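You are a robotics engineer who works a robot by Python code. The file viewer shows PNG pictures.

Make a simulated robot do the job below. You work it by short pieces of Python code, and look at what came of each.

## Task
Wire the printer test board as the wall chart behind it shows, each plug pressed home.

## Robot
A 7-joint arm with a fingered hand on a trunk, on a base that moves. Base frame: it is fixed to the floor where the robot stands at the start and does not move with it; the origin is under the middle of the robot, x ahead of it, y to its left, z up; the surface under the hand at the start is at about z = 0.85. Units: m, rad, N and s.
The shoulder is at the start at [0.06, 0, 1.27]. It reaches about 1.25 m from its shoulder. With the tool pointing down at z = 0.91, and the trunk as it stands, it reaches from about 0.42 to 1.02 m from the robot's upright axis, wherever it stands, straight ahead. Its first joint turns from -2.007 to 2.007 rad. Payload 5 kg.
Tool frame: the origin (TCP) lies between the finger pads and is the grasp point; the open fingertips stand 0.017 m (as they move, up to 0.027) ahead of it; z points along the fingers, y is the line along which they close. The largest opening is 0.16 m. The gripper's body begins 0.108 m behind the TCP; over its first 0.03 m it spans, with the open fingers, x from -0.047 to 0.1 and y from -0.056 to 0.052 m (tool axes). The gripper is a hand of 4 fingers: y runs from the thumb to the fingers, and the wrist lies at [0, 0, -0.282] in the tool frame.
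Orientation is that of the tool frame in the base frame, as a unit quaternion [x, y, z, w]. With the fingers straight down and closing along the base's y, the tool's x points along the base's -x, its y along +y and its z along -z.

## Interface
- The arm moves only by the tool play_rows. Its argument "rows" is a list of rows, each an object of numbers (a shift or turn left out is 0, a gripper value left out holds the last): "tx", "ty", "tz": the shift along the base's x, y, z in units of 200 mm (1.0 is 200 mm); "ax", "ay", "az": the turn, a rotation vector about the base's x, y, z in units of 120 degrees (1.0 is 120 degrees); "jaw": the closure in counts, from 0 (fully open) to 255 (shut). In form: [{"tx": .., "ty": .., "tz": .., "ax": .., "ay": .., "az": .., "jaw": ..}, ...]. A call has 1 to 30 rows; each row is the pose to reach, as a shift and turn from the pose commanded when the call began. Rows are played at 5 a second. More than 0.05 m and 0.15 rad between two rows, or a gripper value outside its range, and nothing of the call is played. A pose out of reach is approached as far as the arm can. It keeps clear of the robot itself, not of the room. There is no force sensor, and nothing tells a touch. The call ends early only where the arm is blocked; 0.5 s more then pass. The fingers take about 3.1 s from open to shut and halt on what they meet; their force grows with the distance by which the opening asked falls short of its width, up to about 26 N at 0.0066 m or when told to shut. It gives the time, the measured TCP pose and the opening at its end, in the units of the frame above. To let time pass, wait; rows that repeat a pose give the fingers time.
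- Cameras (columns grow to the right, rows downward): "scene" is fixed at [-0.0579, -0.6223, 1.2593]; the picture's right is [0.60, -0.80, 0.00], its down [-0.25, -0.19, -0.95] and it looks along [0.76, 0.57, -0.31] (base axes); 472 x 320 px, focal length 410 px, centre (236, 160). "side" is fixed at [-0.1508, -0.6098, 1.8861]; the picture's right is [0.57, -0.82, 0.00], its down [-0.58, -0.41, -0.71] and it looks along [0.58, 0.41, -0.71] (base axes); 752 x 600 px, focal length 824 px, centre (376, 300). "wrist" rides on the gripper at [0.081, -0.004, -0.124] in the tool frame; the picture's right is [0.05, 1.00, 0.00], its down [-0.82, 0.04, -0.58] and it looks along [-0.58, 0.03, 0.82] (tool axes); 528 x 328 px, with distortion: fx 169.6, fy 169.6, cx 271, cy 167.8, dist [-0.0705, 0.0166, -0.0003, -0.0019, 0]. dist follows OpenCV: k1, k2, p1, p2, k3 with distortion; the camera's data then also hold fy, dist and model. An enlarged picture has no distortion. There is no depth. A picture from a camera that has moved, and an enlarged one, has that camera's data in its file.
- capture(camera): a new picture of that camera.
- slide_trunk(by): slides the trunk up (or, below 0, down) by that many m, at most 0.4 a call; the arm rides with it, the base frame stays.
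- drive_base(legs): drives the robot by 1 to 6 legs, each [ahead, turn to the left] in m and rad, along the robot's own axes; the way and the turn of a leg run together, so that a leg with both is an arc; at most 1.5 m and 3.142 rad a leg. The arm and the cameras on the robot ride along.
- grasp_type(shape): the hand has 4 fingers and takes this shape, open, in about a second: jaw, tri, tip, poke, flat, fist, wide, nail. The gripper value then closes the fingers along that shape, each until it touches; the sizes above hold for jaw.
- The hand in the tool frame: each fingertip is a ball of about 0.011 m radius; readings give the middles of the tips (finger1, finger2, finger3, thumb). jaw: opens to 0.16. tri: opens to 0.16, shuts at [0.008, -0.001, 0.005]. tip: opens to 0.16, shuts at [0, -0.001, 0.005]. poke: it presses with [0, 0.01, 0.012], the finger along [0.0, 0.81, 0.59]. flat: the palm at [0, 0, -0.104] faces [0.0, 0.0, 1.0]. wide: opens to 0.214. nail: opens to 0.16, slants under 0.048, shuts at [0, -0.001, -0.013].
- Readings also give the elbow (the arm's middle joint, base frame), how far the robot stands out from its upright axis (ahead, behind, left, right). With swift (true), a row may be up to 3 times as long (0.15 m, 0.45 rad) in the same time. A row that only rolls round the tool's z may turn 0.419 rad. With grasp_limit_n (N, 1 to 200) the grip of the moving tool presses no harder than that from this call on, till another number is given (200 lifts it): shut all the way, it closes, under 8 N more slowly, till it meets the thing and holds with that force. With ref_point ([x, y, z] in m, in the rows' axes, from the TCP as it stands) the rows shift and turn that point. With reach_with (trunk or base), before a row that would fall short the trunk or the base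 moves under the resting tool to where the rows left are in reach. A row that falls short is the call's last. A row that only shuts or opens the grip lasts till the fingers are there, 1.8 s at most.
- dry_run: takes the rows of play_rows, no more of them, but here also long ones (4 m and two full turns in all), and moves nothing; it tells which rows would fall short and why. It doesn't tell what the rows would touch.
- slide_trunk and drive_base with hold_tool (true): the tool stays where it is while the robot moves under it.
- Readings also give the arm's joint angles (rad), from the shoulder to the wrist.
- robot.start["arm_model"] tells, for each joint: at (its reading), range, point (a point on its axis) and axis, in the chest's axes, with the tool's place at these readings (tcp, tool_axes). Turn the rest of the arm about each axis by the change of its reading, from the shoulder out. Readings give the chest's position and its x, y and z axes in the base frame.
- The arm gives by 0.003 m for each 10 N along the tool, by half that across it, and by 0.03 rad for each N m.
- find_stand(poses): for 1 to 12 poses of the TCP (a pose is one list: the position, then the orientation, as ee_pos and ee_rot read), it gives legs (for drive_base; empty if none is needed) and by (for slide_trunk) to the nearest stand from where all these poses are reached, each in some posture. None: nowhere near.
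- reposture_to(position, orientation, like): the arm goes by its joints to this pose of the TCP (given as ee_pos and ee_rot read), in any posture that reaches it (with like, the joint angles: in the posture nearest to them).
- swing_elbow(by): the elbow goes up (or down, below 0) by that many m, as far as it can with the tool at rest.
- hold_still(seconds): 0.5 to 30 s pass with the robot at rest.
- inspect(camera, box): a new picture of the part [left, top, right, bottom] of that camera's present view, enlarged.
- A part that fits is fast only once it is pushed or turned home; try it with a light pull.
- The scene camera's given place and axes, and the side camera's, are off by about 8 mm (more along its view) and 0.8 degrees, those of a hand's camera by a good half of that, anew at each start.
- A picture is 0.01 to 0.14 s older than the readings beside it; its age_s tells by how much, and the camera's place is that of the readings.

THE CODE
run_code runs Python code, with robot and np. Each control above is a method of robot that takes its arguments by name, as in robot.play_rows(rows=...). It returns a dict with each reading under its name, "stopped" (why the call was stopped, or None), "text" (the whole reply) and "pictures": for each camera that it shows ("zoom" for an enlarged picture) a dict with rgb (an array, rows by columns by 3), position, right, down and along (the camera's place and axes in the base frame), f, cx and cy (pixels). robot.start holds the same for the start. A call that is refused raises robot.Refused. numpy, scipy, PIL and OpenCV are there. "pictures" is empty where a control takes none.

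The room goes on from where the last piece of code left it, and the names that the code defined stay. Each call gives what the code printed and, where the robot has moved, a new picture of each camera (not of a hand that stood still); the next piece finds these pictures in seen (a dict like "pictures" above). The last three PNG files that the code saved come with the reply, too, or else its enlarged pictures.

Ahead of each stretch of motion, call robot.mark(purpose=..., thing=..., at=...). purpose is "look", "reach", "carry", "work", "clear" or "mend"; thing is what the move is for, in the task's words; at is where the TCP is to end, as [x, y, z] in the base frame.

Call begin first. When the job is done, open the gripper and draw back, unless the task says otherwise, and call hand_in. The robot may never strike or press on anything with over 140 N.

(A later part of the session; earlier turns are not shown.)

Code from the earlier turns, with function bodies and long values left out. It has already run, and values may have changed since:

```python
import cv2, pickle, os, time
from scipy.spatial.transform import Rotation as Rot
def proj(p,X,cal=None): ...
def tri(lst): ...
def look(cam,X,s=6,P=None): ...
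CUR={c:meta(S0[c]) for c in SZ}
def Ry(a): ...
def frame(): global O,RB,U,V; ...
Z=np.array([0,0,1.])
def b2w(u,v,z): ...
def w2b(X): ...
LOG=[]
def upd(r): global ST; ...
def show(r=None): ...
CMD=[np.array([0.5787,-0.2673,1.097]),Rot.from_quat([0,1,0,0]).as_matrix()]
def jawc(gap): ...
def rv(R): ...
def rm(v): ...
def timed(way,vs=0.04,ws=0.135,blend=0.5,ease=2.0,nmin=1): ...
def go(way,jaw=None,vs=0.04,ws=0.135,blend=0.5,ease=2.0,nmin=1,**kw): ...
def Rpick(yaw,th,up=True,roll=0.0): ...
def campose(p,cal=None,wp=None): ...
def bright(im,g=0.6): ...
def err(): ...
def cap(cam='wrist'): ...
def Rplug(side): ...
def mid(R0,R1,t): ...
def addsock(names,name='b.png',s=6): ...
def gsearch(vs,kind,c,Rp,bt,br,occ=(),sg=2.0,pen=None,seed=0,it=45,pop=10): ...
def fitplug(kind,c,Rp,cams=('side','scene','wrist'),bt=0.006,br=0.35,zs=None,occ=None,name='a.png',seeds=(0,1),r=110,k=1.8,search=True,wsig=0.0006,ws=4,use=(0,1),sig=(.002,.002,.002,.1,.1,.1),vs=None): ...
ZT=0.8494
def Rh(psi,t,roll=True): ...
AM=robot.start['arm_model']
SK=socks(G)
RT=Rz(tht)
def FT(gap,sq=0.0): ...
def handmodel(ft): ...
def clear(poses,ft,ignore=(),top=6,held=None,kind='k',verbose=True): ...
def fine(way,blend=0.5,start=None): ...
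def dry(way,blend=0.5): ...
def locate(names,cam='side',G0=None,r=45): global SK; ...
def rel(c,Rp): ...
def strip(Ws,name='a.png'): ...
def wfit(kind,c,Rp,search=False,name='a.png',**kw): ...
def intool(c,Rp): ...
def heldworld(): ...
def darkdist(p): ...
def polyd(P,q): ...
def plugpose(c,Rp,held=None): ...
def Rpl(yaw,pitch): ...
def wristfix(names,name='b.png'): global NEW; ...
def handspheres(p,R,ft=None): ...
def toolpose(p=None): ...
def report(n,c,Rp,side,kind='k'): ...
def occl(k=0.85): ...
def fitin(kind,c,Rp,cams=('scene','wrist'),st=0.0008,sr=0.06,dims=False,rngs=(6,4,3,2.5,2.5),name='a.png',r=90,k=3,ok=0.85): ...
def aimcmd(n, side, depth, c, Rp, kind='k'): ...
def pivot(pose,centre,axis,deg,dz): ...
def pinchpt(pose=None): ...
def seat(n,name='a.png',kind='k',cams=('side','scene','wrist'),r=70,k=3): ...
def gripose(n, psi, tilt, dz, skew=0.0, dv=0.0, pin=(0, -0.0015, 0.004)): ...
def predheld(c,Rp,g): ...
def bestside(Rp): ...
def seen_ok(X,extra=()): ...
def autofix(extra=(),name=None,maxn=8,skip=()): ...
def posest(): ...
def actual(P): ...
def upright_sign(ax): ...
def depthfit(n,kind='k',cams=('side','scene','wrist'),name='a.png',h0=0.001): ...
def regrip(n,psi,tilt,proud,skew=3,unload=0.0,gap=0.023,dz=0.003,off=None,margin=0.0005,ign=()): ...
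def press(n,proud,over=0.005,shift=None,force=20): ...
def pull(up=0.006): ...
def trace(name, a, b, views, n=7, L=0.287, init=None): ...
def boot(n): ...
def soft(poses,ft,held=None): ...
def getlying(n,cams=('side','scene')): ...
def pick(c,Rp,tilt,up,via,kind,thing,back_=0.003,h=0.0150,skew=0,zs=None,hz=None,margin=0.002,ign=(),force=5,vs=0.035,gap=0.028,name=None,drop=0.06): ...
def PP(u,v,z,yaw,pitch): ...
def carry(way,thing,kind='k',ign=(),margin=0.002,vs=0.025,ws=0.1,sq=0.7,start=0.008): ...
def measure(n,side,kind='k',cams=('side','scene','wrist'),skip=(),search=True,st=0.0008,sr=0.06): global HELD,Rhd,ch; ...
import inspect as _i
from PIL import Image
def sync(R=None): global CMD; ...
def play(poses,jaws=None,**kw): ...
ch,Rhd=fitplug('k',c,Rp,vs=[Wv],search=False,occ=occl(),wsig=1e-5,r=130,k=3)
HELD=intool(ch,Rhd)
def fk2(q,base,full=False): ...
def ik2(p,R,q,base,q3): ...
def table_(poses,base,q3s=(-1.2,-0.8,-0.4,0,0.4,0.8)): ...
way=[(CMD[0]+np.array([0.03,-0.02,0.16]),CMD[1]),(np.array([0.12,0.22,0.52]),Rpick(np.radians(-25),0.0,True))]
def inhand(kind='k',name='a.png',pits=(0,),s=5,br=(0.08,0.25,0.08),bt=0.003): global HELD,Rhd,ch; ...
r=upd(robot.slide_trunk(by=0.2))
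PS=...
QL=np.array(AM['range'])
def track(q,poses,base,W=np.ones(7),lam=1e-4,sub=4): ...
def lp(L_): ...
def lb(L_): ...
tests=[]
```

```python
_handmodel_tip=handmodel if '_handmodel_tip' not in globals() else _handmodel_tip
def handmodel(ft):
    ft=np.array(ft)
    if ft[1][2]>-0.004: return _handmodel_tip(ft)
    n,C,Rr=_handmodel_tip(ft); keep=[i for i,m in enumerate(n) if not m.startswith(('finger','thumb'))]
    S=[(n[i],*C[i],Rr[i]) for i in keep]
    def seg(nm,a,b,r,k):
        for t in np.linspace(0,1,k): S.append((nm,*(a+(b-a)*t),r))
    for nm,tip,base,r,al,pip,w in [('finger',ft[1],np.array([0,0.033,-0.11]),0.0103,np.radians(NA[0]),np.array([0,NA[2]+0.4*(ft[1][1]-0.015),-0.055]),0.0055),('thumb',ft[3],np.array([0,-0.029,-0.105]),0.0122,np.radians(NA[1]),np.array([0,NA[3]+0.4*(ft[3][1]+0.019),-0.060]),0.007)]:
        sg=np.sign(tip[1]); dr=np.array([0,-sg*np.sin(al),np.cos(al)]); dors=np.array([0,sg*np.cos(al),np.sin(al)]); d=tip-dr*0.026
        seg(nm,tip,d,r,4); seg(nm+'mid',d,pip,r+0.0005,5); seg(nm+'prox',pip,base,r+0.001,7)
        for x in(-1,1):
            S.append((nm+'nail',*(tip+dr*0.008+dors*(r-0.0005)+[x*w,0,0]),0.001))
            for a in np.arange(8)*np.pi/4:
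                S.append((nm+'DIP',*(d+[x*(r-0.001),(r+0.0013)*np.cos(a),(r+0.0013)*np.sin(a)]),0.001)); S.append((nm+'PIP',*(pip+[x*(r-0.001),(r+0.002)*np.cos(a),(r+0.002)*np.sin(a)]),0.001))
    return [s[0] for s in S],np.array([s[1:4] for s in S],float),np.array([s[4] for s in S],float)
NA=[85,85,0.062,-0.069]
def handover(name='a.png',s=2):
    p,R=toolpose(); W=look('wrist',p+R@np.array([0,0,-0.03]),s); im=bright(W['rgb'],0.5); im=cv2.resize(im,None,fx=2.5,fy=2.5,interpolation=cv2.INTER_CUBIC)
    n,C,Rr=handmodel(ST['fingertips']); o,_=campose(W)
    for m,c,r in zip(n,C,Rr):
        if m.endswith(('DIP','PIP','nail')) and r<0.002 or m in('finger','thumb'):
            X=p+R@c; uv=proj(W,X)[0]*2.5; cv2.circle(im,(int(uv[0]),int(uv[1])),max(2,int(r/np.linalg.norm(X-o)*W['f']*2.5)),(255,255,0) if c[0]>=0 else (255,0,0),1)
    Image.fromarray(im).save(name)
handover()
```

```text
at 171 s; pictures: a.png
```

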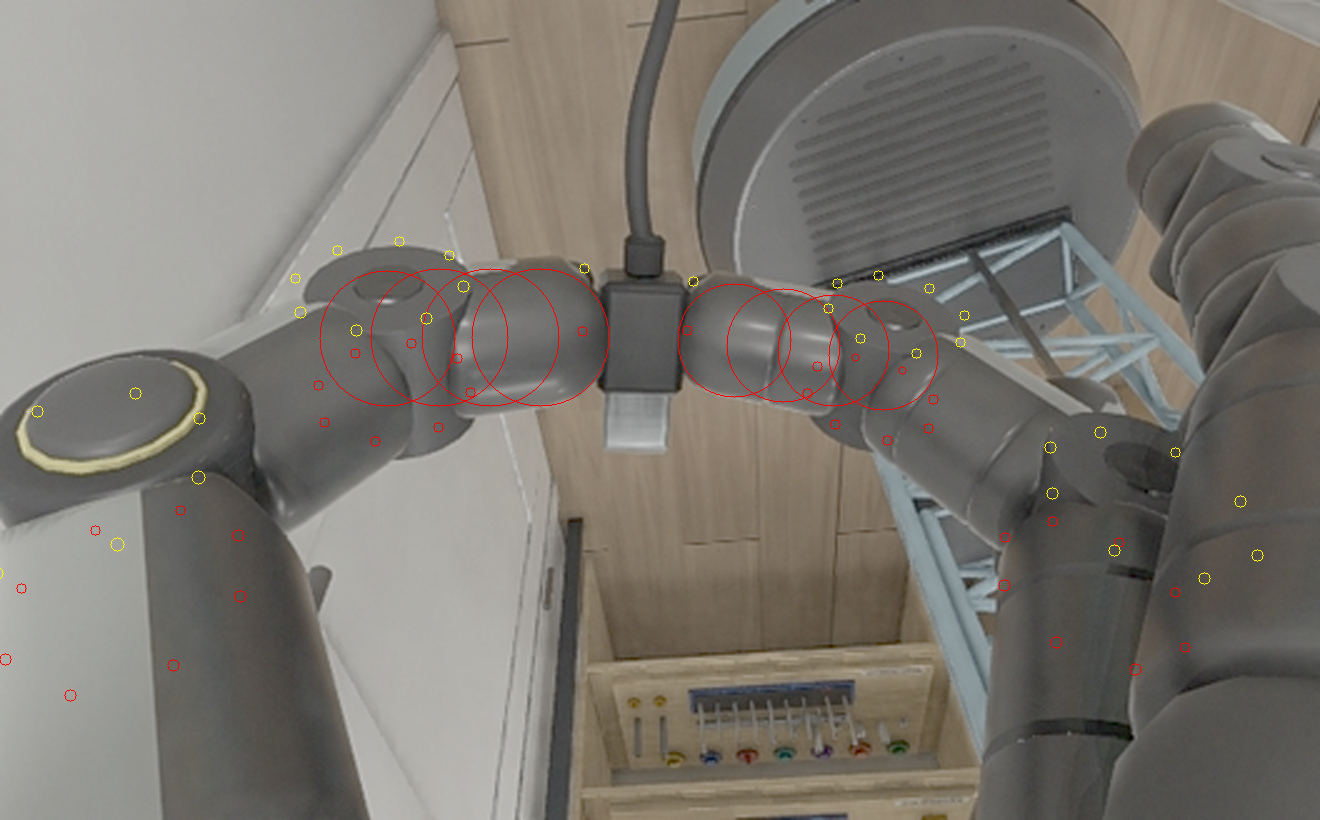

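```python
src=_i.getsource(handmodel).replace('-0.055]),0.0055','-0.052]),0.0055').replace('-0.060]),0.007','-0.053]),0.007'); exec(src)
def pin_():
    f=np.array(ST['fingertips']); return (f[1]*12.2+f[3]*10.3)/22.5*[0,1,1]
def HP(u,v,z,psi,tilt,roll=0.0,pin=None):
    R=Rh(psi,tilt,False); yh=R[:,1].copy(); yh[2]=0; yh/=np.linalg.norm(yh); R=rm(np.cross(yh,Z)*np.radians(roll))@R
    return b2w(u,v,z)-R@(pin_() if pin is None else pin),R
def base_():
    c=ST['chest position']; return (c[0],c[1],np.arctan2(ST['chest axes'][0][1],ST['chest axes'][0][0]),c[2])
def sim(way,q=None,base=None,start=None,verbose=True,blend=0.5):
    base=base or base_(); q=ST['joint angles'] if q is None else q; st=start or fk2(q,base)
    ps=timed([tuple(st)]+list(way),0.02,0.07,blend,0); o=track(q,ps,base,sub=2); el=np.array([fk2(x[:7],base,True)[2][3] for x in o])
    mg=np.minimum(o[:,:7]-QL[:,0],QL[:,1]-o[:,:7]).min(0); sp=np.abs(np.diff(np.vstack([q,o[:,:7]]),axis=0)).max()
    if verbose: print('  sim end',o[-1,:7].round(2),'err %.4f'%o[:,7].max(),'margin j%d %.2f'%(mg.argmin()+1,mg.min()),'maxstep %.2f'%sp,'elbow Vt %.2f..%.2f'%((el@RT)[:,1].min(),(el@RT)[:,1].max()))
    return o
base=(-0.06,0,0,1.35); st=HP(-0.115,0.0,1.21,-90,-38)
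for q3 in (-0.2,0.2,0.5,0.8):
    w=st[0]-st[1][:,2]*0.282; q,e=ik2(*st,[0.5,0.3,q3,2.3,0.9,0.6,2.5],base,q3); print(q3,q.round(2),e)
    for way in [[HP(-0.115,0.02,1.12,-90,-38),HP(-0.12,0.15,0.95,-90,-42),HP(-0.125,0.2,0.863,-90,-46)],
                [HP(-0.115,0.17,0.93,-90,-35),HP(-0.08,0.15,0.95,-90,-5),HP(0,0.14,0.94,-90,22),HP(0,0.14,0.91,-90,22)],
                [HP(-0.02,0.14,0.99,-90,15),HP(-0.12,-0.05,0.93,-90,48),HP(-0.12,-0.06,0.865,-90,50)],
                [HP(-0.1,-0.04,0.97,-90,40),HP(0.0,0.0,1.02,0,10),HP(0.11,0.13,0.99,90,-15),HP(0.117,0.168,0.91,90,-15)]]:
        q=sim(way,q,base)[-1,:7]
```

```text
-0.2 [-0.02  0.26 -0.2   2.46  1.21  0.77  2.22] 1.1467734405448716e-07
  sim end [-0.2   1.16  0.03  2.14  2.21  0.87  1.38] err 0.0000 margin j4 0.10 maxstep 0.07 elbow Vt 0.04..0.21
  sim end [-0.04  1.15  0.55  1.66  2.13 -1.    1.48] err 0.0006 margin j4 0.35 maxstep 0.28 elbow Vt 0.08..0.21
  sim end [-0.15  1.23  0.33  1.93  2.04 -1.14  1.75] err 0.0000 margin j4 0.57 maxstep 0.04 elbow Vt 0.12..0.20
  sim end [ 0.16  1.35  0.84  1.37  1.93 -1.18 -1.82] err 0.0000 margin j4 0.34 maxstep 0.11 elbow Vt -0.04..0.19
0.2 [0.35 0.26 0.2  2.46 1.14 0.68 2.28] 2.7986387987843056e-07
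  sim end [0.01 1.18 0.24 2.14 2.24 0.7  1.2 ] err 0.0000 margin j4 0.10 maxstep 0.08 elbow Vt -0.02..0.12
  sim end [-0.2   1.09  0.32  1.66  2.35 -0.87  1.35] err 0.0000 margin j4 0.35 maxstep 0.10 elbow Vt 0.12..0.21
  sim end [-0.35  1.19  0.11  1.93  2.23 -0.97  1.63] err 0.0000 margin j5 0.48 maxstep 0.04 elbow Vt 0.17..0.28
  sim end [ 0.12  1.31  0.76  1.37  2.01 -1.13 -1.84] err 0.0000 margin j4 0.34 maxstep 0.11 elbow Vt -0.01..0.26
0.5 [0.63 0.29 0.5  2.46 1.07 0.6  2.34] 5.161272389313067e-08
  sim end [0.13 1.21 0.35 2.14 2.29 0.6  1.07] err 0.0000 margin j4 0.10 maxstep 0.15 elbow Vt -0.10..0.07
  sim end [-0.29  1.06  0.19  1.66  2.49 -0.81  1.25] err 0.0000 margin j4 0.35 maxstep 0.09 elbow Vt 0.08..0.24
  sim end [-0.46  1.19 -0.02  1.93  2.36 -0.88  1.53] err 0.0000 margin j5 0.35 maxstep 0.04 elbow Vt 0.21..0.31
  sim end [ 0.1   1.3   0.72  1.37  2.05 -1.11 -1.86] err 0.0000 margin j4 0.34 maxstep 0.11 elbow Vt 0.01..0.30
0.8 [0.89 0.35 0.8  2.46 0.94 0.51 2.46] 2.1342954808581678e-08
  sim end [ 0.77  1.73  0.97  2.14  0.63 -0.42  2.17] err 0.0000 margin j4 0.10 maxstep 0.09 elbow Vt -0.25..-0.11
  sim end [ 0.11  1.26  0.78  1.66  1.92 -1.17  1.57] err 0.0000 margin j4 0.35 maxstep 0.12 elbow Vt -0.20..0.10
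  sim end [ 0.04  1.32  0.54  1.93  1.87 -1.34  1.84] err 0.0000 margin j4 0.57 maxstep 0.04 elbow Vt 0.06..0.13
  sim end [ 0.21  1.41  0.94  1.37  1.83 -1.26 -1.79] err 0.0000 margin j4 0.34 maxstep 0.10 elbow Vt -0.09..0.12
at 171 s; pictures: none, as the robot has not moved
```

```python
base=(-0.06,0,0,1.35); st=HP(-0.112,0.0,1.215,-90,-38); qs,e=ik2(*st,[0.5,0.3,0.2,2.3,0.9,0.6,2.5],base,0.2)
b0=base_(); pT,RT_=fk2(qs,b0); q0=np.array(ST['joint angles'])
for f in np.linspace(0,1,7):
    p,R,P,A=fk2(q0+(qs-q0)*f,b0,True); print(p.round(3),'wrist',P[5].round(2),'elbow',P[3].round(2),'tool z',R[:,2].round(2))
robot.mark(purpose='mend',thing='black lead that fell on the floor',at=pT.tolist())
r=upd(robot.reposture_to(position=pT.tolist(),orientation=Rot.from_matrix(RT_).as_quat().tolist(),like=qs.tolist())); show(); sync()
inhand()
```

```text
[0.118 0.218 1.119] wrist [0.12 0.22 1.4 ] elbow [-0.21  0.3   1.72] tool z [-0.  0. -1.]
[0.102 0.188 1.102] wrist [0.12 0.15 1.38] elbow [-0.16  0.23  1.74] tool z [-0.08  0.14 -0.99]
[0.089 0.168 1.103] wrist [0.12 0.09 1.37] elbow [-0.13  0.16  1.76] tool z [-0.1   0.28 -0.96]
[0.082 0.153 1.119] wrist [0.1  0.04 1.38] elbow [-0.13  0.09  1.78] tool z [-0.07  0.4  -0.91]
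[0.079 0.137 1.144] wrist [ 0.08 -0.    1.39] elbow [-0.14  0.03  1.79] tool z [ 0.    0.5  -0.87]
[0.078 0.118 1.175] wrist [ 0.05 -0.04  1.41] elbow [-0.18 -0.02  1.81] tool z [ 0.09  0.56 -0.82]
[0.074 0.096 1.204] wrist [ 0.02 -0.07  1.43] elbow [-0.22 -0.05  1.82] tool z [ 0.18  0.59 -0.79]
t 178.2 stop None pos [0.074, 0.0958, 1.2052] rot [-0.56, 0.762, 0.192, 0.263] gap 0.0092
 tips [[0.0291, 0.0942, 0.0055], [-0.0001, 0.0151, -0.012], [-0.0299, 0.0952, 0.0044], [-0.0003, -0.019, -0.0135]]
 q [0.316, 0.25, 0.157, 2.449, 1.131, 0.693, 2.29] elbow [-0.2169, -0.045, 1.8225]
base [-0.4362, -0.0015, 0.002] trunk [-0.705, 0.285] ee [0.074  0.0958 1.2052] cam [0.0735 0.0969 1.2035] fk [0.0736 0.0964 1.2042] stands [0.585, 0.31, 0.35, 0.35]
uvz [-0.4683 -0.1075  1.2104] yaw(board),pitch,roll [ 94.7 -51.   -2.6] low 1.1989 wcam [0. 0. 0.] sd [0.13 0.49 0.13] [0.9 0.6 0.2] [(159, 0.7)] 1s
  finger, thumb in plug frame [ 0.1 17.   4.8] [ -1.1 -17.    7. ]
  score 0.61 thetap -13.1
at 179 s; pictures: scene, wrist, side, a.png
```

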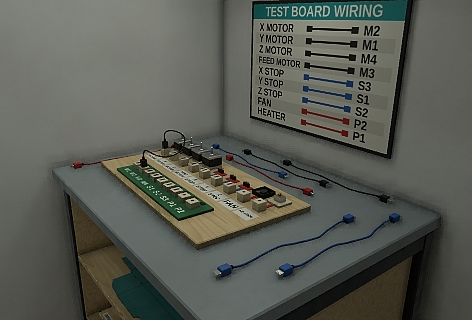

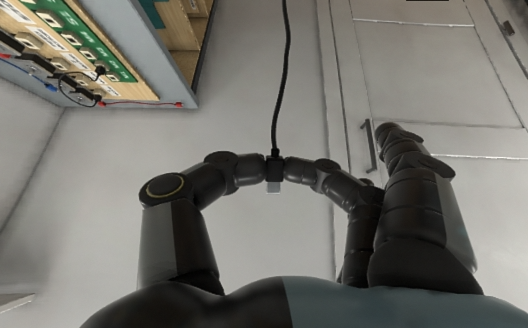

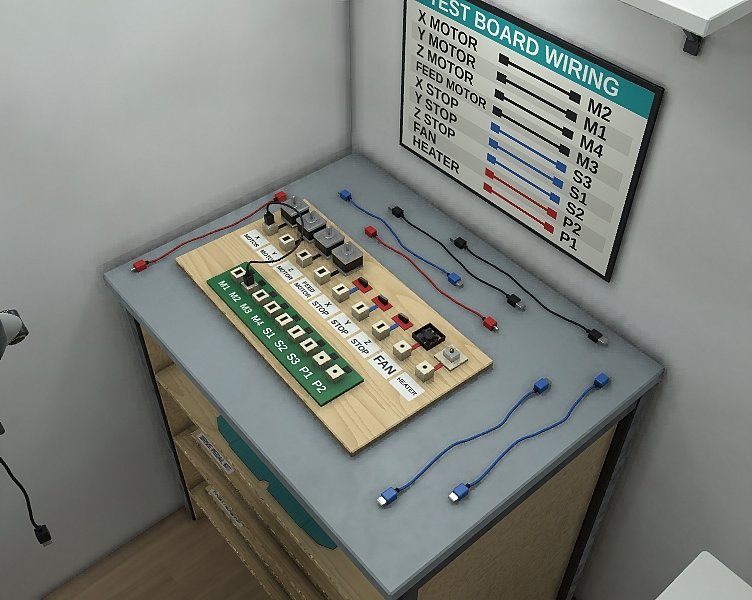

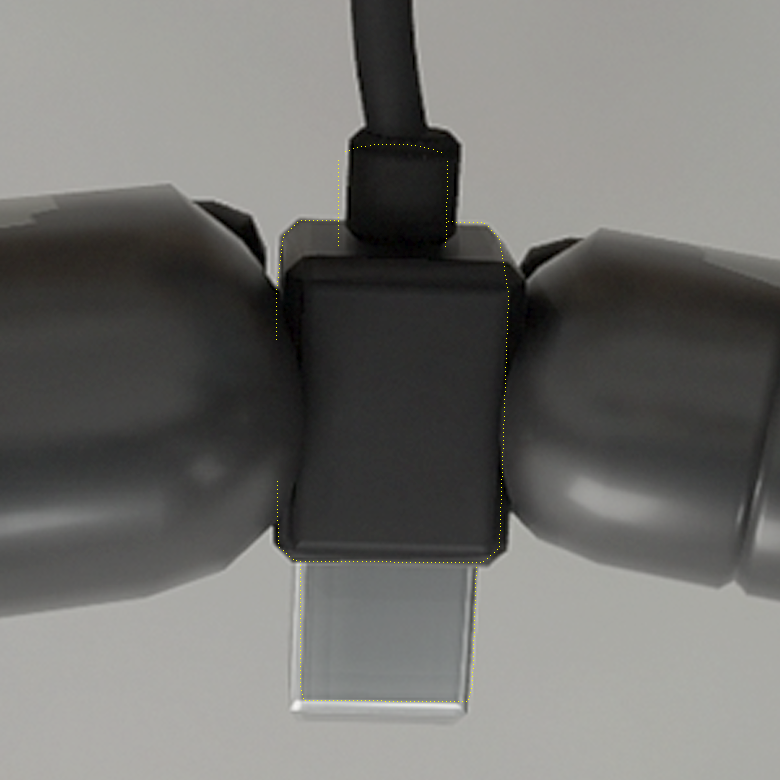

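```python
robot.mark(purpose='mend',thing='black lead that fell on the floor',at=st[0].tolist())
r=upd(robot.drive_base(legs=[[0.372,0.0]])); show(); sync()
print(w2b(CMD[0]))
Xg=b2w(-0.112,-0.05,0.90)
T=[bright(look(c,Xg,3)['rgb'],0.7) for c in ('side','scene')]
Image.fromarray(np.vstack([cv2.resize(t,(900,int(900*t.shape[0]/t.shape[1]))) for t in T])).save('a.png')
```

```text
t 181.7 stop None pos [0.4407, 0.0977, 1.2047] rot [-0.562, 0.761, 0.191, 0.262] gap 0.0092
 tips [[0.0291, 0.0942, 0.0055], [-0.0001, 0.0151, -0.012], [-0.0299, 0.0952, 0.0044], [-0.0003, -0.019, -0.0135]]
 q [0.316, 0.25, 0.157, 2.449, 1.129, 0.693, 2.292] elbow [0.1514, -0.0461, 1.822]
base [-0.0678, -0.0003, 0.005] trunk [-0.705, 0.285] ee [0.4407 0.0977 1.2047] cam [0.4407 0.0986 1.2055] fk [0.4403 0.0974 1.205 ] stands [0.584, 0.31, 0.35, 0.35]
[-0.1199  0.0057  1.2051]
at 184 s; pictures: scene, wrist, side, a.png
```

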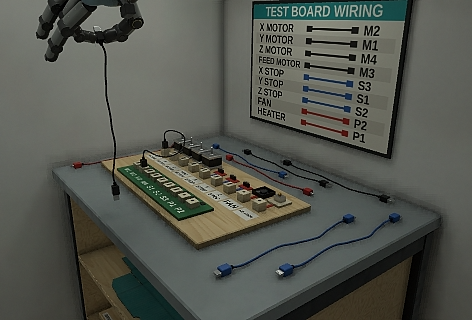

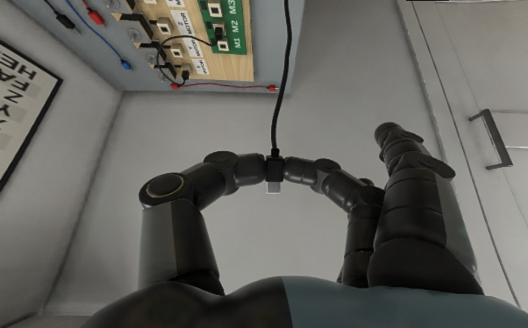

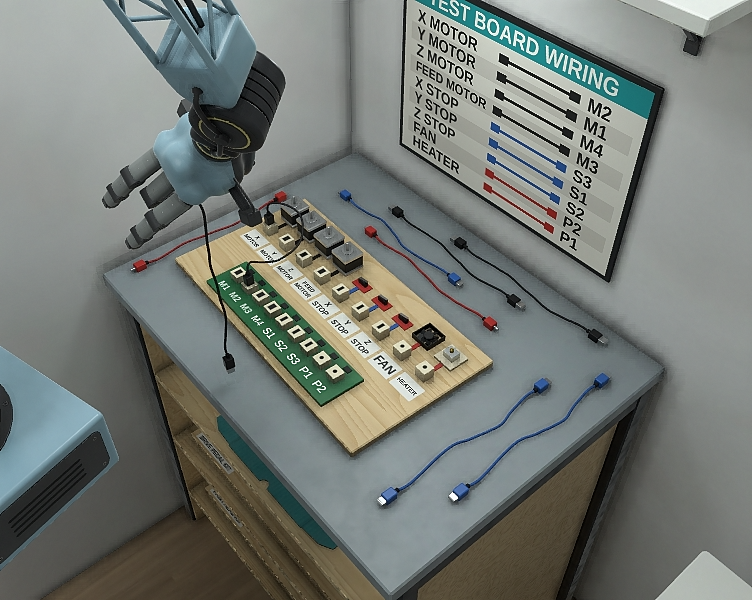

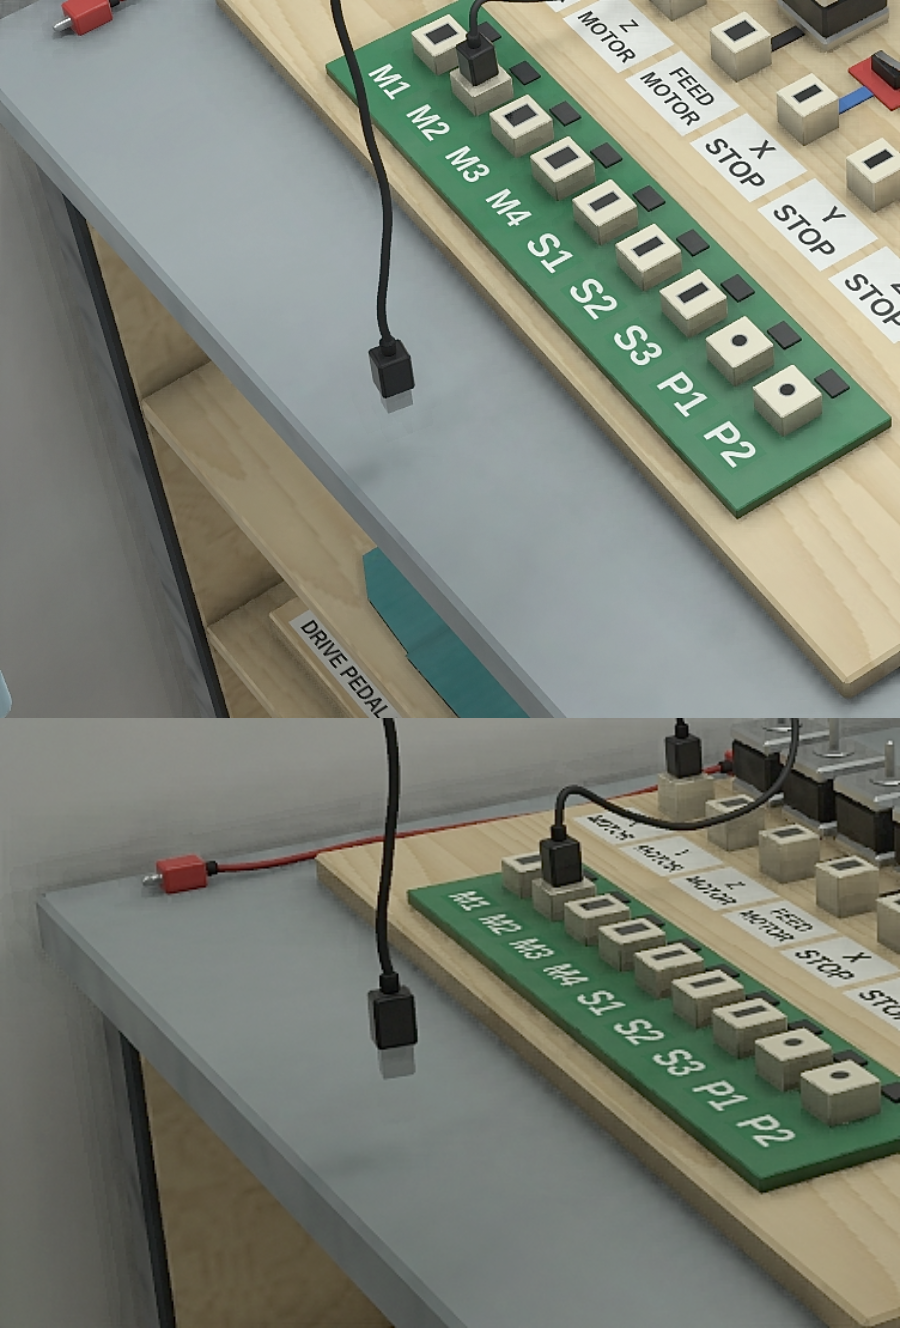

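```python
locate(['M3','S1','S3','P2','FM','YS','FAN','HEAT'])
Ps=dict(CUR['side'],cam='side'); Pc=dict(CUR['scene'],cam='scene')
Xg,e=tri([(Ps,np.array([228.5,361.5])),(Pc,np.array([115.5,189.0]))]); print(w2b(Xg),e)
cfr,Rfr=fitplug('k',Xg,Rplug(-V),cams=('side','scene'),bt=0.005,br=0.35,occ=[],seeds=(0,),r=60,k=4,name='a.png')
NEW=[]; addsock(['M1','M3','YM','ZM'],'b.png'); NEW=[]
```

```text
board: from home (mm) [-1.5 -3.1] turn 0.57 moved [-0.02  0.  ] {'M3': 0.0, 'S1': 0.0, 'S3': 0.0, 'P2': 0.0, 'FM': 0.0, 'YS': 0.0, 'FAN': 0.0, 'HEAT': 0.0}
[-0.1277 -0.0406  0.9058] [0.00044544520358666786, 0.0004454452035865978]
scores [np.float64(0.753)]
uvz [-0.1254 -0.0388  0.9029] yaw(board),pitch,roll [-96.6  86.4   0.7] low 0.8805 wcam [0. 0. 0.] sd [0.16 0.21 0.21] [0.7 0.6 0.3] [(106, 0.97), (83, 1.0)] 9s
M1 d=0.476 seen-model (u,v) mm [0.75 1.79]
M3 d=0.438 seen-model (u,v) mm [0.63 1.4 ]
YM d=0.529 seen-model (u,v) mm [1.43 1.76]
ZM d=0.499 seen-model (u,v) mm [1.29 1.41]
at 184 s; pictures: a.png, b.png
```

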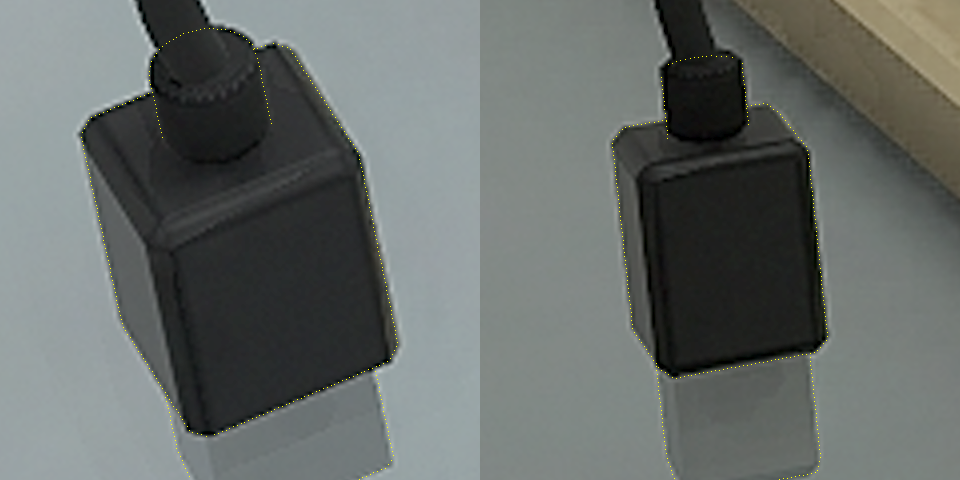

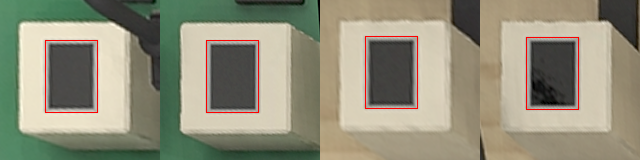

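```python
HELD=(HELD[0],HELD[1]); ftn=np.array(ST['fingertips'])
way=[HP(-0.118,-0.030,1.183,-90,-38),HP(-0.120,0.02,1.150,-90,-37),HP(-0.123,0.085,1.095,-90,-36),HP(-0.127,0.16,1.0,-90,-34),HP(-0.13,0.205,0.92,-90,-31),HP(-0.13,0.222,0.875,-90,-30)]
def check(way,ft=None,held=None,kind='k',ign=(),blend=0.5,start=None):
    ft=np.array(ST['fingertips']) if ft is None else ft
    F=fine(way,blend) if start is None else fine(way,blend,start=start); m=clear(F,ft,ignore=ign,held=held,kind=kind); soft(F,ft); o=sim(way,blend=blend); r=dry(way,blend)
    return m,'every row' in r['text']
m,ok=check(way,held=HELD); assert ok and m>0.002
robot.mark(purpose='mend',thing='black lead that fell on the floor',at=way[-1][0].tolist())
go(way,vs=0.018,ws=0.08,ease=2.5); show(); err()
def views(X,s=3,cams=('side','scene'),name='a.png',w=900,g=0.7):
    T=[bright(look(c,X,s if c!='wrist' else min(s,3))['rgb'],g) for c in cams]
    Image.fromarray(np.vstack([cv2.resize(t,(w,int(w*t.shape[0]/t.shape[1])),interpolation=cv2.INTER_CUBIC) for t in T])).save(name)
views(b2w(-0.12,0.07,0.87),2.5)
```

```text
clearance mm: thumbDIP/table 10.1@73, HELD/table 10.7@73, thumbnail/table 11.3@73, fingerDIP/table 11.3@73, fingernail/table 12.2@73, thumbDIP/board 12.4@73 of 74
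  cables: []
  sim end [-0.25  1.04  0.13  2.11  2.33  0.44  1.42] err 0.0000 margin j4 0.10 maxstep 0.08 elbow Vt -0.01..0.22
  dry 11 rows: every row is in reach
t 190.2 stop None pos [0.4968, 0.3141, 0.863] rot [-0.573, 0.778, 0.156, 0.206] gap 0.0093
 tips [[0.0291, 0.0942, 0.0055], [-0.0001, 0.0151, -0.012], [-0.0299, 0.0952, 0.0044], [-0.0003, -0.019, -0.0135]]
 q [-0.239, 1.042, 0.136, 2.103, 2.314, 0.429, 1.421] elbow [0.4328, 0.1147, 1.5641]
 cam-derived - cmd (mm, board axes) [-1.25  1.39 -1.45] deg [-0.04  0.26  0.16]  ee-cmd [ 0.01  0.26 -1.01] [-0.06  0.38  0.15]
at 191 s; pictures: scene, wrist, side, a.png
```

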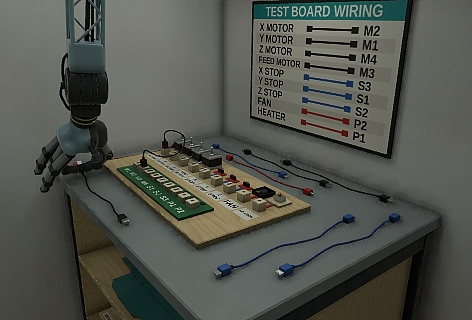

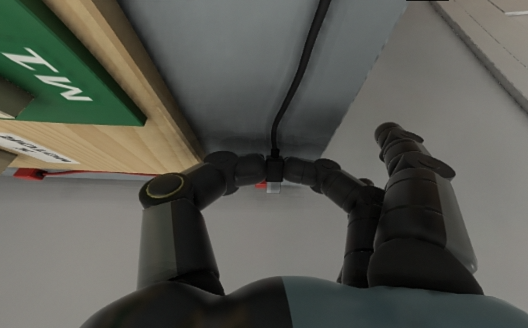

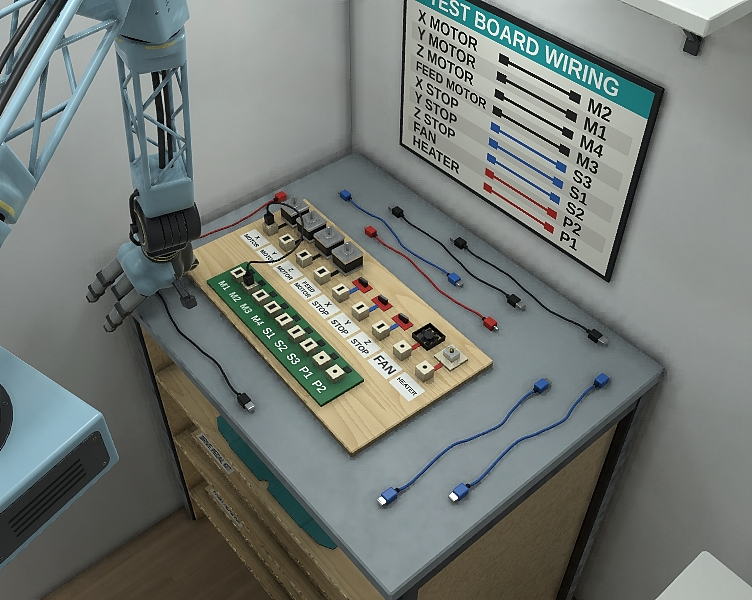

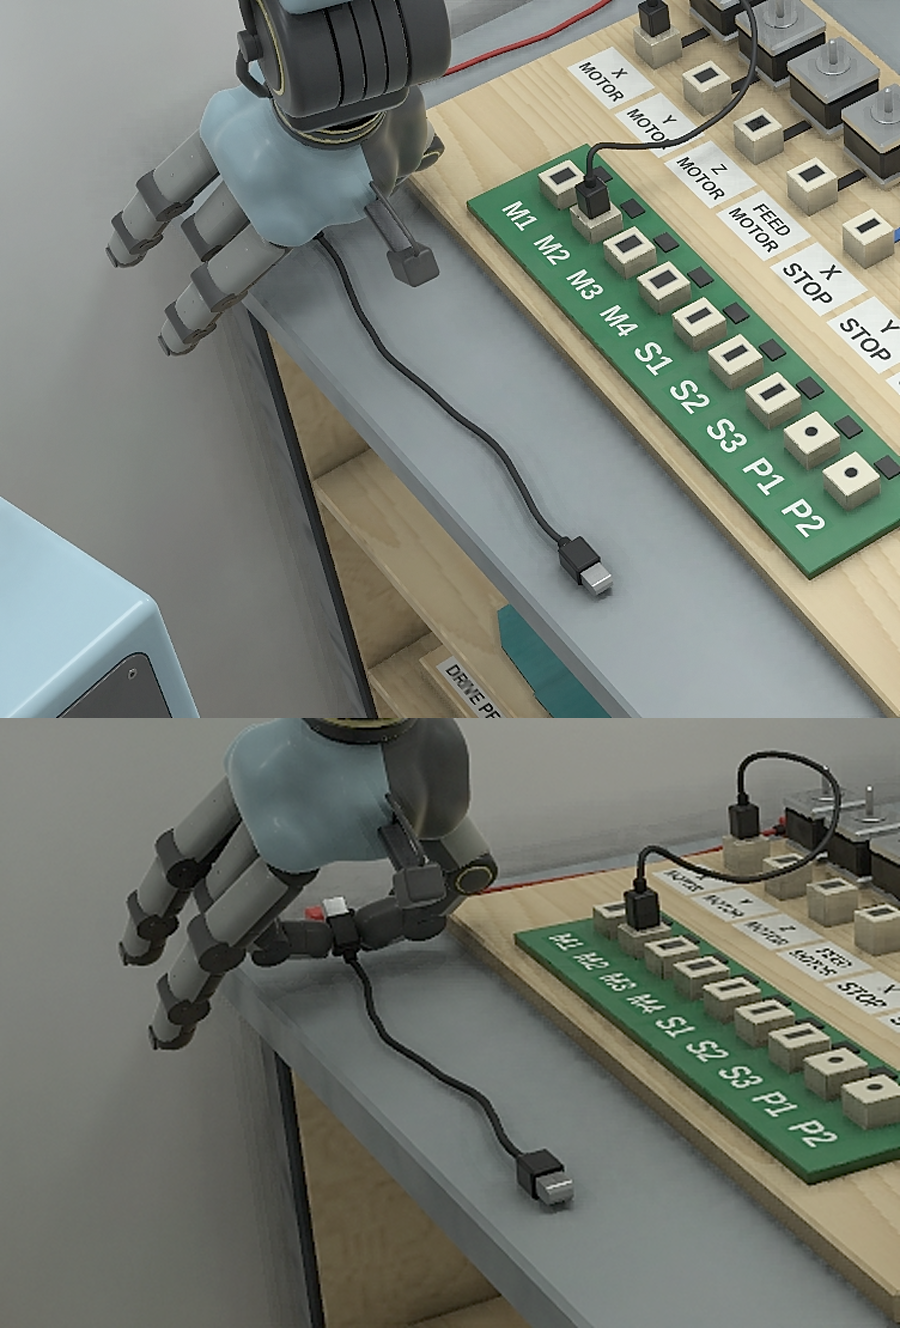

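```python
p1=HP(-0.13,0.223,0.8675,-90,-30)
play([mid(tuple(CMD),p1,0.6) if False else ((CMD[0]+p1[0])/2,p1[1]),p1])
robot.mark(purpose='clear',thing='black lead, set down on the table',at=(p1[0]+Z*0.045).tolist())
play([p1],jawc(0.028),grasp_limit_n=5); show()
W1=look('wrist',pinchpt(),3)
p2=(p1[0]+Z*0.045-V*0.01,Rh(-90,-42))
way=[(p1[0]+Z*0.02,p1[1]),p2]; m,ok=check(way); print(clear([p2],FT(0.16)))
assert ok
go(way,vs=0.02,ws=0.1,ease=1.5)
r=upd(robot.grasp_type(shape='tip')); cap(); show()
views(b2w(-0.13,0.222,0.86),5,cams=('side','scene','wrist'),w=700)
```

```text
t 193.0 stop None pos [0.4969, 0.3147, 0.855] rot [-0.573, 0.778, 0.155, 0.207] gap 0.0282
 tips [[0.0297, 0.1202, -0.0115], [-0.0001, 0.0237, -0.0119], [-0.0297, 0.1244, -0.0143], [-0.0001, -0.0269, -0.0139]]
 q [-0.246, 1.059, 0.131, 2.093, 2.321, 0.438, 1.414] elbow [0.4331, 0.1182, 1.5577]
  clearance mm: thumbDIP/board 5.6@0, thumbmid/board 7.5@0, thumb/board 8.0@0, thumbDIP/table 8.4@0, fingerDIP/table 9.3@0, thumbnail/table 9.6@0 of 11
  cables: []
  sim end [-0.06  1.04  0.2   2.16  2.13  0.6   1.43] err 0.0000 margin j4 0.41 maxstep 0.06 elbow Vt 0.15..0.21
  dry 3 rows: every row is in reach
  clearance mm: thumb/board 18.3@0, thumbnail/board 20.7@0 of 1
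0.018296907700368
t 195.4 stop None pos [0.4938, 0.3053, 0.9006] rot [-0.559, 0.747, 0.233, 0.274] gap 0.1581
 tips [[0.0301, 0.1238, -0.0142], [-0.0004, 0.0875, 0.0062], [-0.0293, 0.1244, -0.0145], [0.0001, -0.09, 0.0052]]
 q [-0.058, 1.045, 0.208, 2.154, 2.126, 0.599, 1.429] elbow [0.443, 0.0352, 1.5658]
at 195 s; pictures: scene, wrist, side, a.png
```

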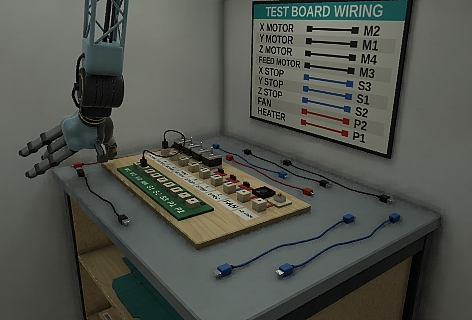

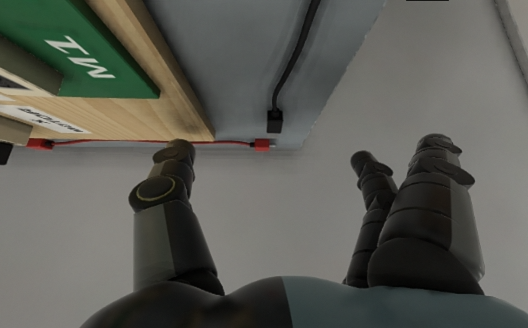

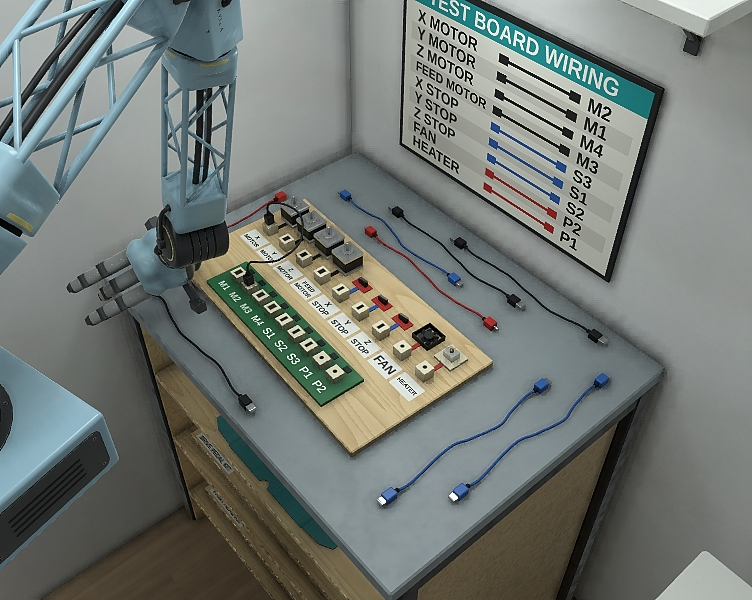

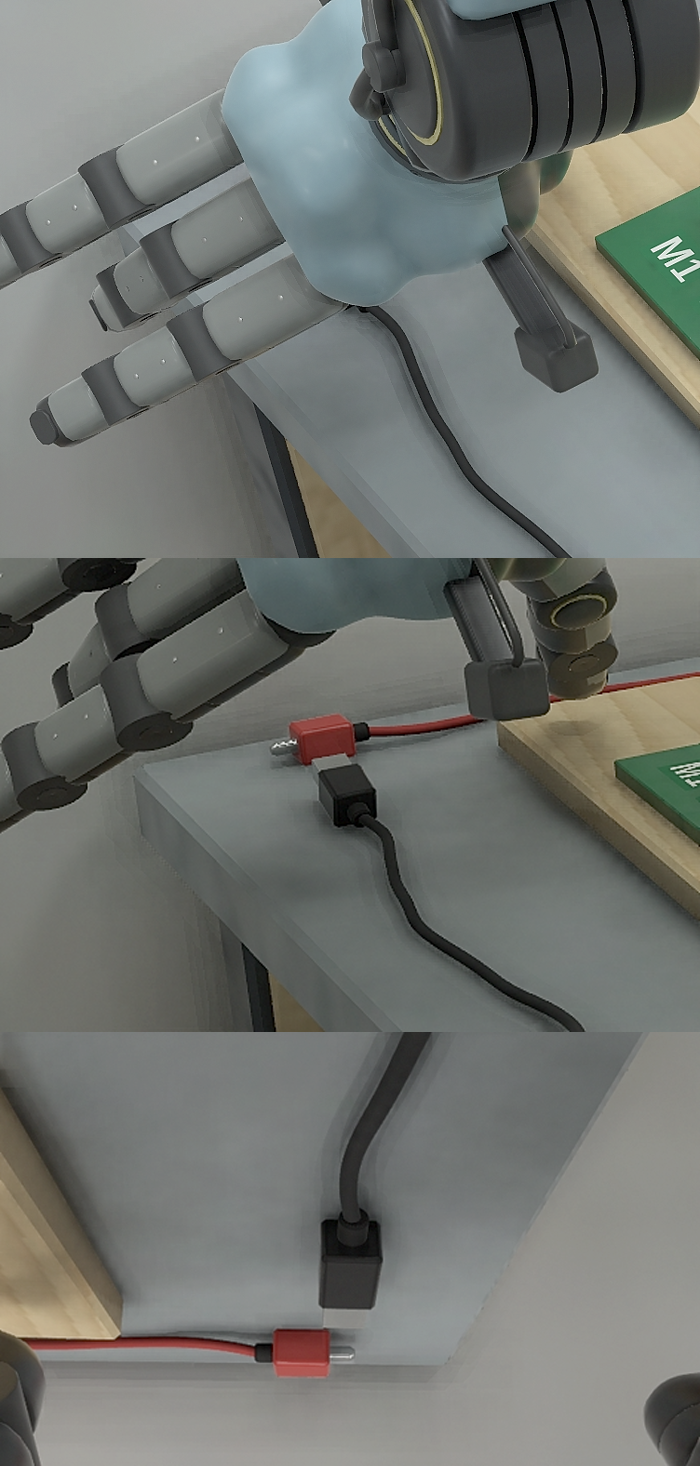

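```python
c0=b2w(-0.13,0.226,ZT+0.0075)
cK,RK=fitplug('k',c0,Rpl(90,-5),cams=('scene','wrist'),bt=(0.006,0.006,0.003),br=(0.12,0.3,0.25),zs=ZT,occ=occl(),r=90,k=3.5,seeds=(0,1),wsig=0.001,ws=5)
```

```text
scores [np.float64(0.532), np.float64(0.53)]
uvz [-0.1298  0.2262  0.8585] yaw(board),pitch,roll [ 91.2 -14.9   0.3] low 0.8497 wcam [-1.  -1.5 -0.7] sd [0.51 0.85 0.39] [0.6 0.4 0.3] [(60, 0.95), (137, 0.81)] 12s
at 195 s; pictures: a.png
```

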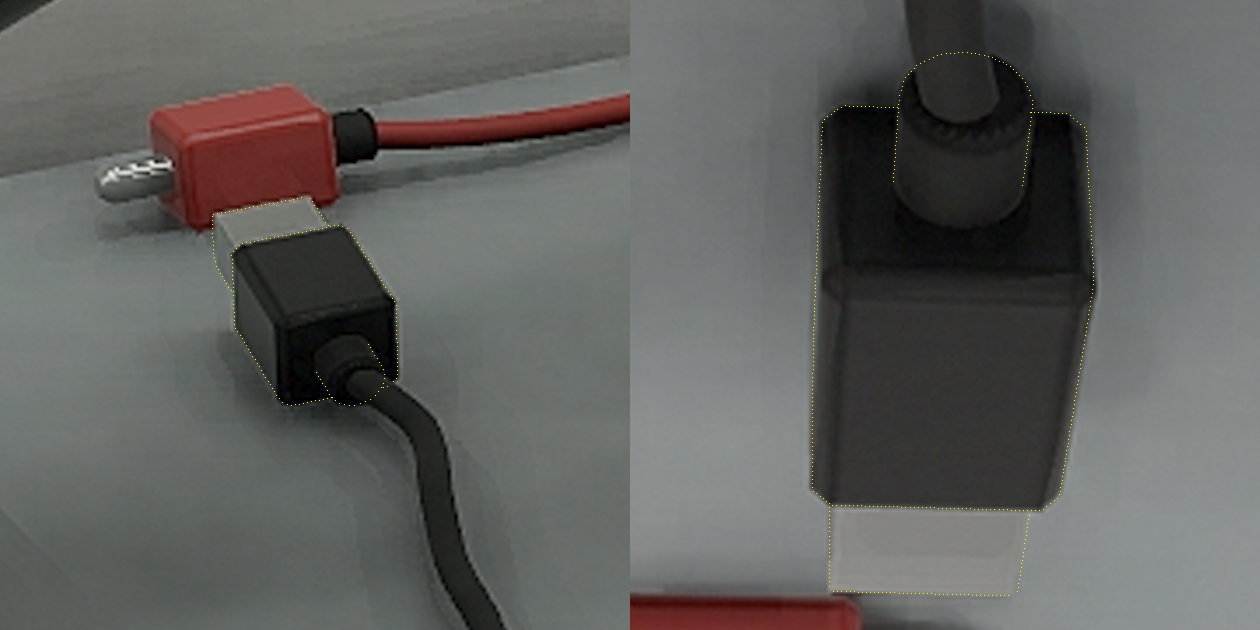

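```python
PINT=np.array([0,-0.0002,0.005])
def lowpts(R,gap=0.014):
    n,C,Rr=handmodel(FT(gap)); z=(C-PINT)@R[2]-Rr; n=np.array(n)
    return {k:z[[m.startswith(k) for m in n]].min() for k in('finger','thumb','idle')}
def gpose(c,Rp,tilt,up,zs,back_=0.002,roll=2.0,skew=0.0,dh=0.0,hz=None,verbose=True):
    a=Rp[:,0]; yaw=np.degrees(np.arctan2(a@V,a@U))+skew
    R=HP(0,0,0,yaw if up else yaw+180,tilt if up else -tilt,roll,PINT)[1]; lo=lowpts(R); lo2=lowpts(R,0.028)
    zc=zs-min(lo['finger'],lo['thumb'],lo2['finger'],lo2['thumb'])+dh if hz is None else hz
    q=c-a*back_; n=Z-a*(a@Z); n/=np.linalg.norm(n); dz=(zc-q[2])/n[2]; q=q+n*dz
    if verbose: print('  pinch %.1f mm over surface, %.1f over plug axis; lowest'%((zc-zs)*1e3,dz*1e3),{k:round((zc-zs+v)*1e3,1) for k,v in lo.items()},'thetap %.0f'%np.degrees(np.arcsin(a@R[:,2])))
    return q-R@PINT,R
for roll in (0,2,4): g=gpose(cK,RK,52,False,ZT,roll=roll)
g=gpose(cK,RK,52,False,ZT,roll=2,back_=0.001)
way=[(g[0]+Z*0.03,g[1]),(g[0]+Z*0.01,g[1]),g]
m,ok=check(way,FT(0.028),ign=[('thumb','table'),('finger','table')]); clear([g],FT(0.009,1.0))
H=predheld(cK,RK,g)
for t in (24,27,30):
    lam=90-np.degrees(np.arcsin(H[1][2,0]))-t; Rd=Rpl(90,90-lam); cd=SK['M1']-Rd[:,0]*0.0222
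    print(t,lam); clear([plugpose(cd,Rd,H)],FT(0.010,0.8)); soft([plugpose(cd,Rd,H)],FT(0.010,0.8))
```

```text
pinch 14.0 mm over surface, 5.6 over plug axis; lowest {'finger': np.float64(0.2), 'thumb': np.float64(-0.0), 'idle': np.float64(-9.1)} thetap 37
  pinch 14.8 mm over surface, 6.5 over plug axis; lowest {'finger': np.float64(1.7), 'thumb': np.float64(0.0), 'idle': np.float64(-3.9)} thetap 37
  pinch 15.9 mm over surface, 7.6 over plug axis; lowest {'finger': np.float64(3.4), 'thumb': np.float64(0.3), 'idle': np.float64(1.5)} thetap 37
  pinch 14.8 mm over surface, 6.2 over plug axis; lowest {'finger': np.float64(1.7), 'thumb': np.float64(0.0), 'idle': np.float64(-3.9)} thetap 37
  clearance mm: thumbPIP/pcb 13.1@10, camera/table 13.4@10, thumbDIP/board 15.4@10, thumbPIP/board 16.2@10, thumbmid/board 16.4@10, thumbprox/pcb 18.9@10 of 11
  cables: []
  sim end [0.01 1.2  0.2  2.11 2.1  0.8  1.32] err 0.0000 margin j4 0.41 maxstep 0.07 elbow Vt 0.12..0.14
  dry 2 rows: every row is in reach
  clearance mm: thumbnail/table 0.0@0, fingernail/table 1.6@0, thumb/table 2.7@0, finger/table 4.4@0, thumbDIP/table 9.3@0, fingerDIP/table 9.5@0 of 1
24 28.935615903244823
  clearance mm: fingernail/sockM1 8.6@0, thumb/plugM2 12.2@0, finger/sockM1 12.6@0, thumb/sockM1 12.6@0, thumbnail/sockM1 13.3@0, fingernail/plugM2 13.8@0 of 1
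  cables: []
27 25.935615903244823
  clearance mm: fingernail/sockM1 8.9@0, wrist/leftwall 11.9@0, finger/sockM1 12.9@0, thumb/sockM1 12.9@0, thumb/plugM2 13.4@0, thumbnail/sockM1 13.4@0 of 1
  cables: []
30 22.935615903244823
  clearance mm: wrist/leftwall -2.5@0, fingernail/sockM1 9.1@0, finger/sockM1 13.1@0, thumb/sockM1 13.1@0, thumbnail/sockM1 13.6@0, thumb/plugM2 14.6@0 of 1
  cables: []
at 195 s; pictures: scene, wrist, side
```

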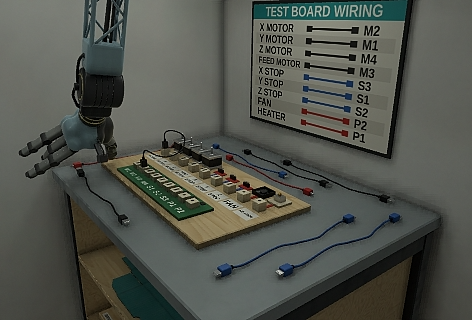

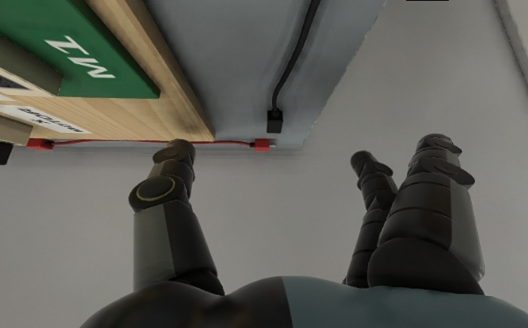

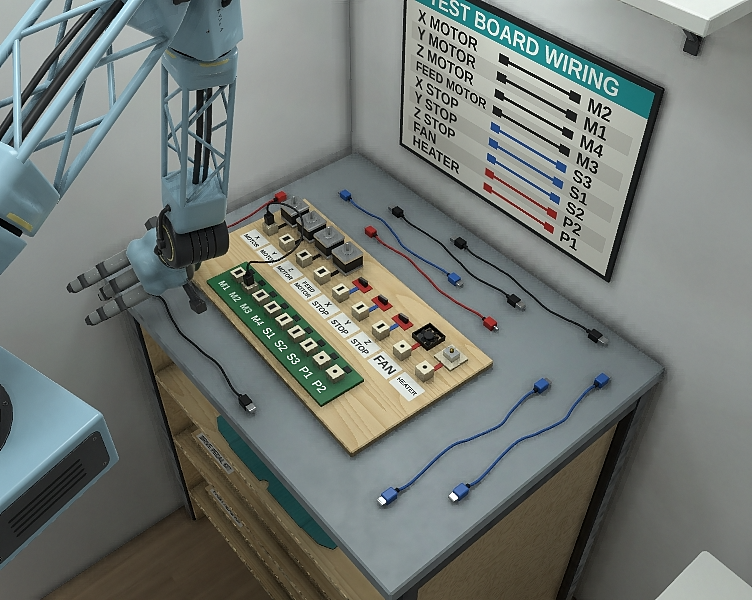

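```python
g=gpose(cK,RK,52,False,ZT,roll=0,back_=0.0,dh=0.0)
pe=posest(); print((pe@RB*1e3).round(1)); gc=(g[0]-pe*[0.7,0.7,0.7],g[1])
p0,R0=CMD; ps=[]
for k in range(1,15):
    f=min(1,k/9); f=f*f*(3-2*f); h=np.clip((k-4)/10,0,1); h=h*h*(3-2*h)
    p=p0+(gc[0]-p0)*[f,f,h]; ps.append((p,rm(rv(gc[1]@R0.T)*f)@R0))
print(min(clear([P_],FT(max(0.028,0.158-0.0103*(k-1))),ignore=[('thumb','table'),('finger','table')],verbose=False) for k,P_ in enumerate(ps)))
robot.mark(purpose='reach',thing='black lead, plug for M1',at=g[0].tolist())
play(ps,jawc(0.028)); show(); err()
c2,R2=fitplug('k',cK,RK,cams=('scene','wrist'),search=False,occ=occl(),r=110,k=3,wsig=0.001,ws=5,sig=(.0005,.0005,.0003,.02,.02,.02)); rel(c2,R2)
```

```text
pinch 14.0 mm over surface, 5.1 over plug axis; lowest {'finger': np.float64(0.2), 'thumb': np.float64(-0.0), 'idle': np.float64(-9.1)} thetap 37
[-0.1  1.2 -0.4]
0.0054915855285300585
t 198.7 stop None pos [0.4971, 0.3063, 0.867] rot [-0.541, 0.718, 0.262, 0.351] gap 0.029
 tips [[0.0298, 0.123, -0.0144], [-0.0003, 0.021, 0.0064], [-0.0305, 0.1228, -0.013], [-0.0003, -0.0277, 0.0041]]
 q [-0.016, 1.192, 0.187, 2.121, 2.147, 0.831, 1.272] elbow [0.4692, 0.0179, 1.4976]
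 cam-derived - cmd (mm, board axes) [-0.61  1.68  1.05] deg [ 0.21 -0.28  0.07]  ee-cmd [1.91 1.09 0.25] [-0.04 -0.2   0.01]
uvz [-0.1298  0.2261  0.8585] yaw(board),pitch,roll [ 90.9 -11.4   0.2] low 0.8501 wcam [-0.7 -0.8  0.2] sd [0.28 0.4  0.24] [0.5 0.4 0.4] [(16, 0.81), (131, 0.65)] 2s
  finger, thumb in plug frame [ 2.  21.7  5.2] [  0.8 -27.    7.2]
at 199 s; pictures: scene, wrist, side, a.png
```

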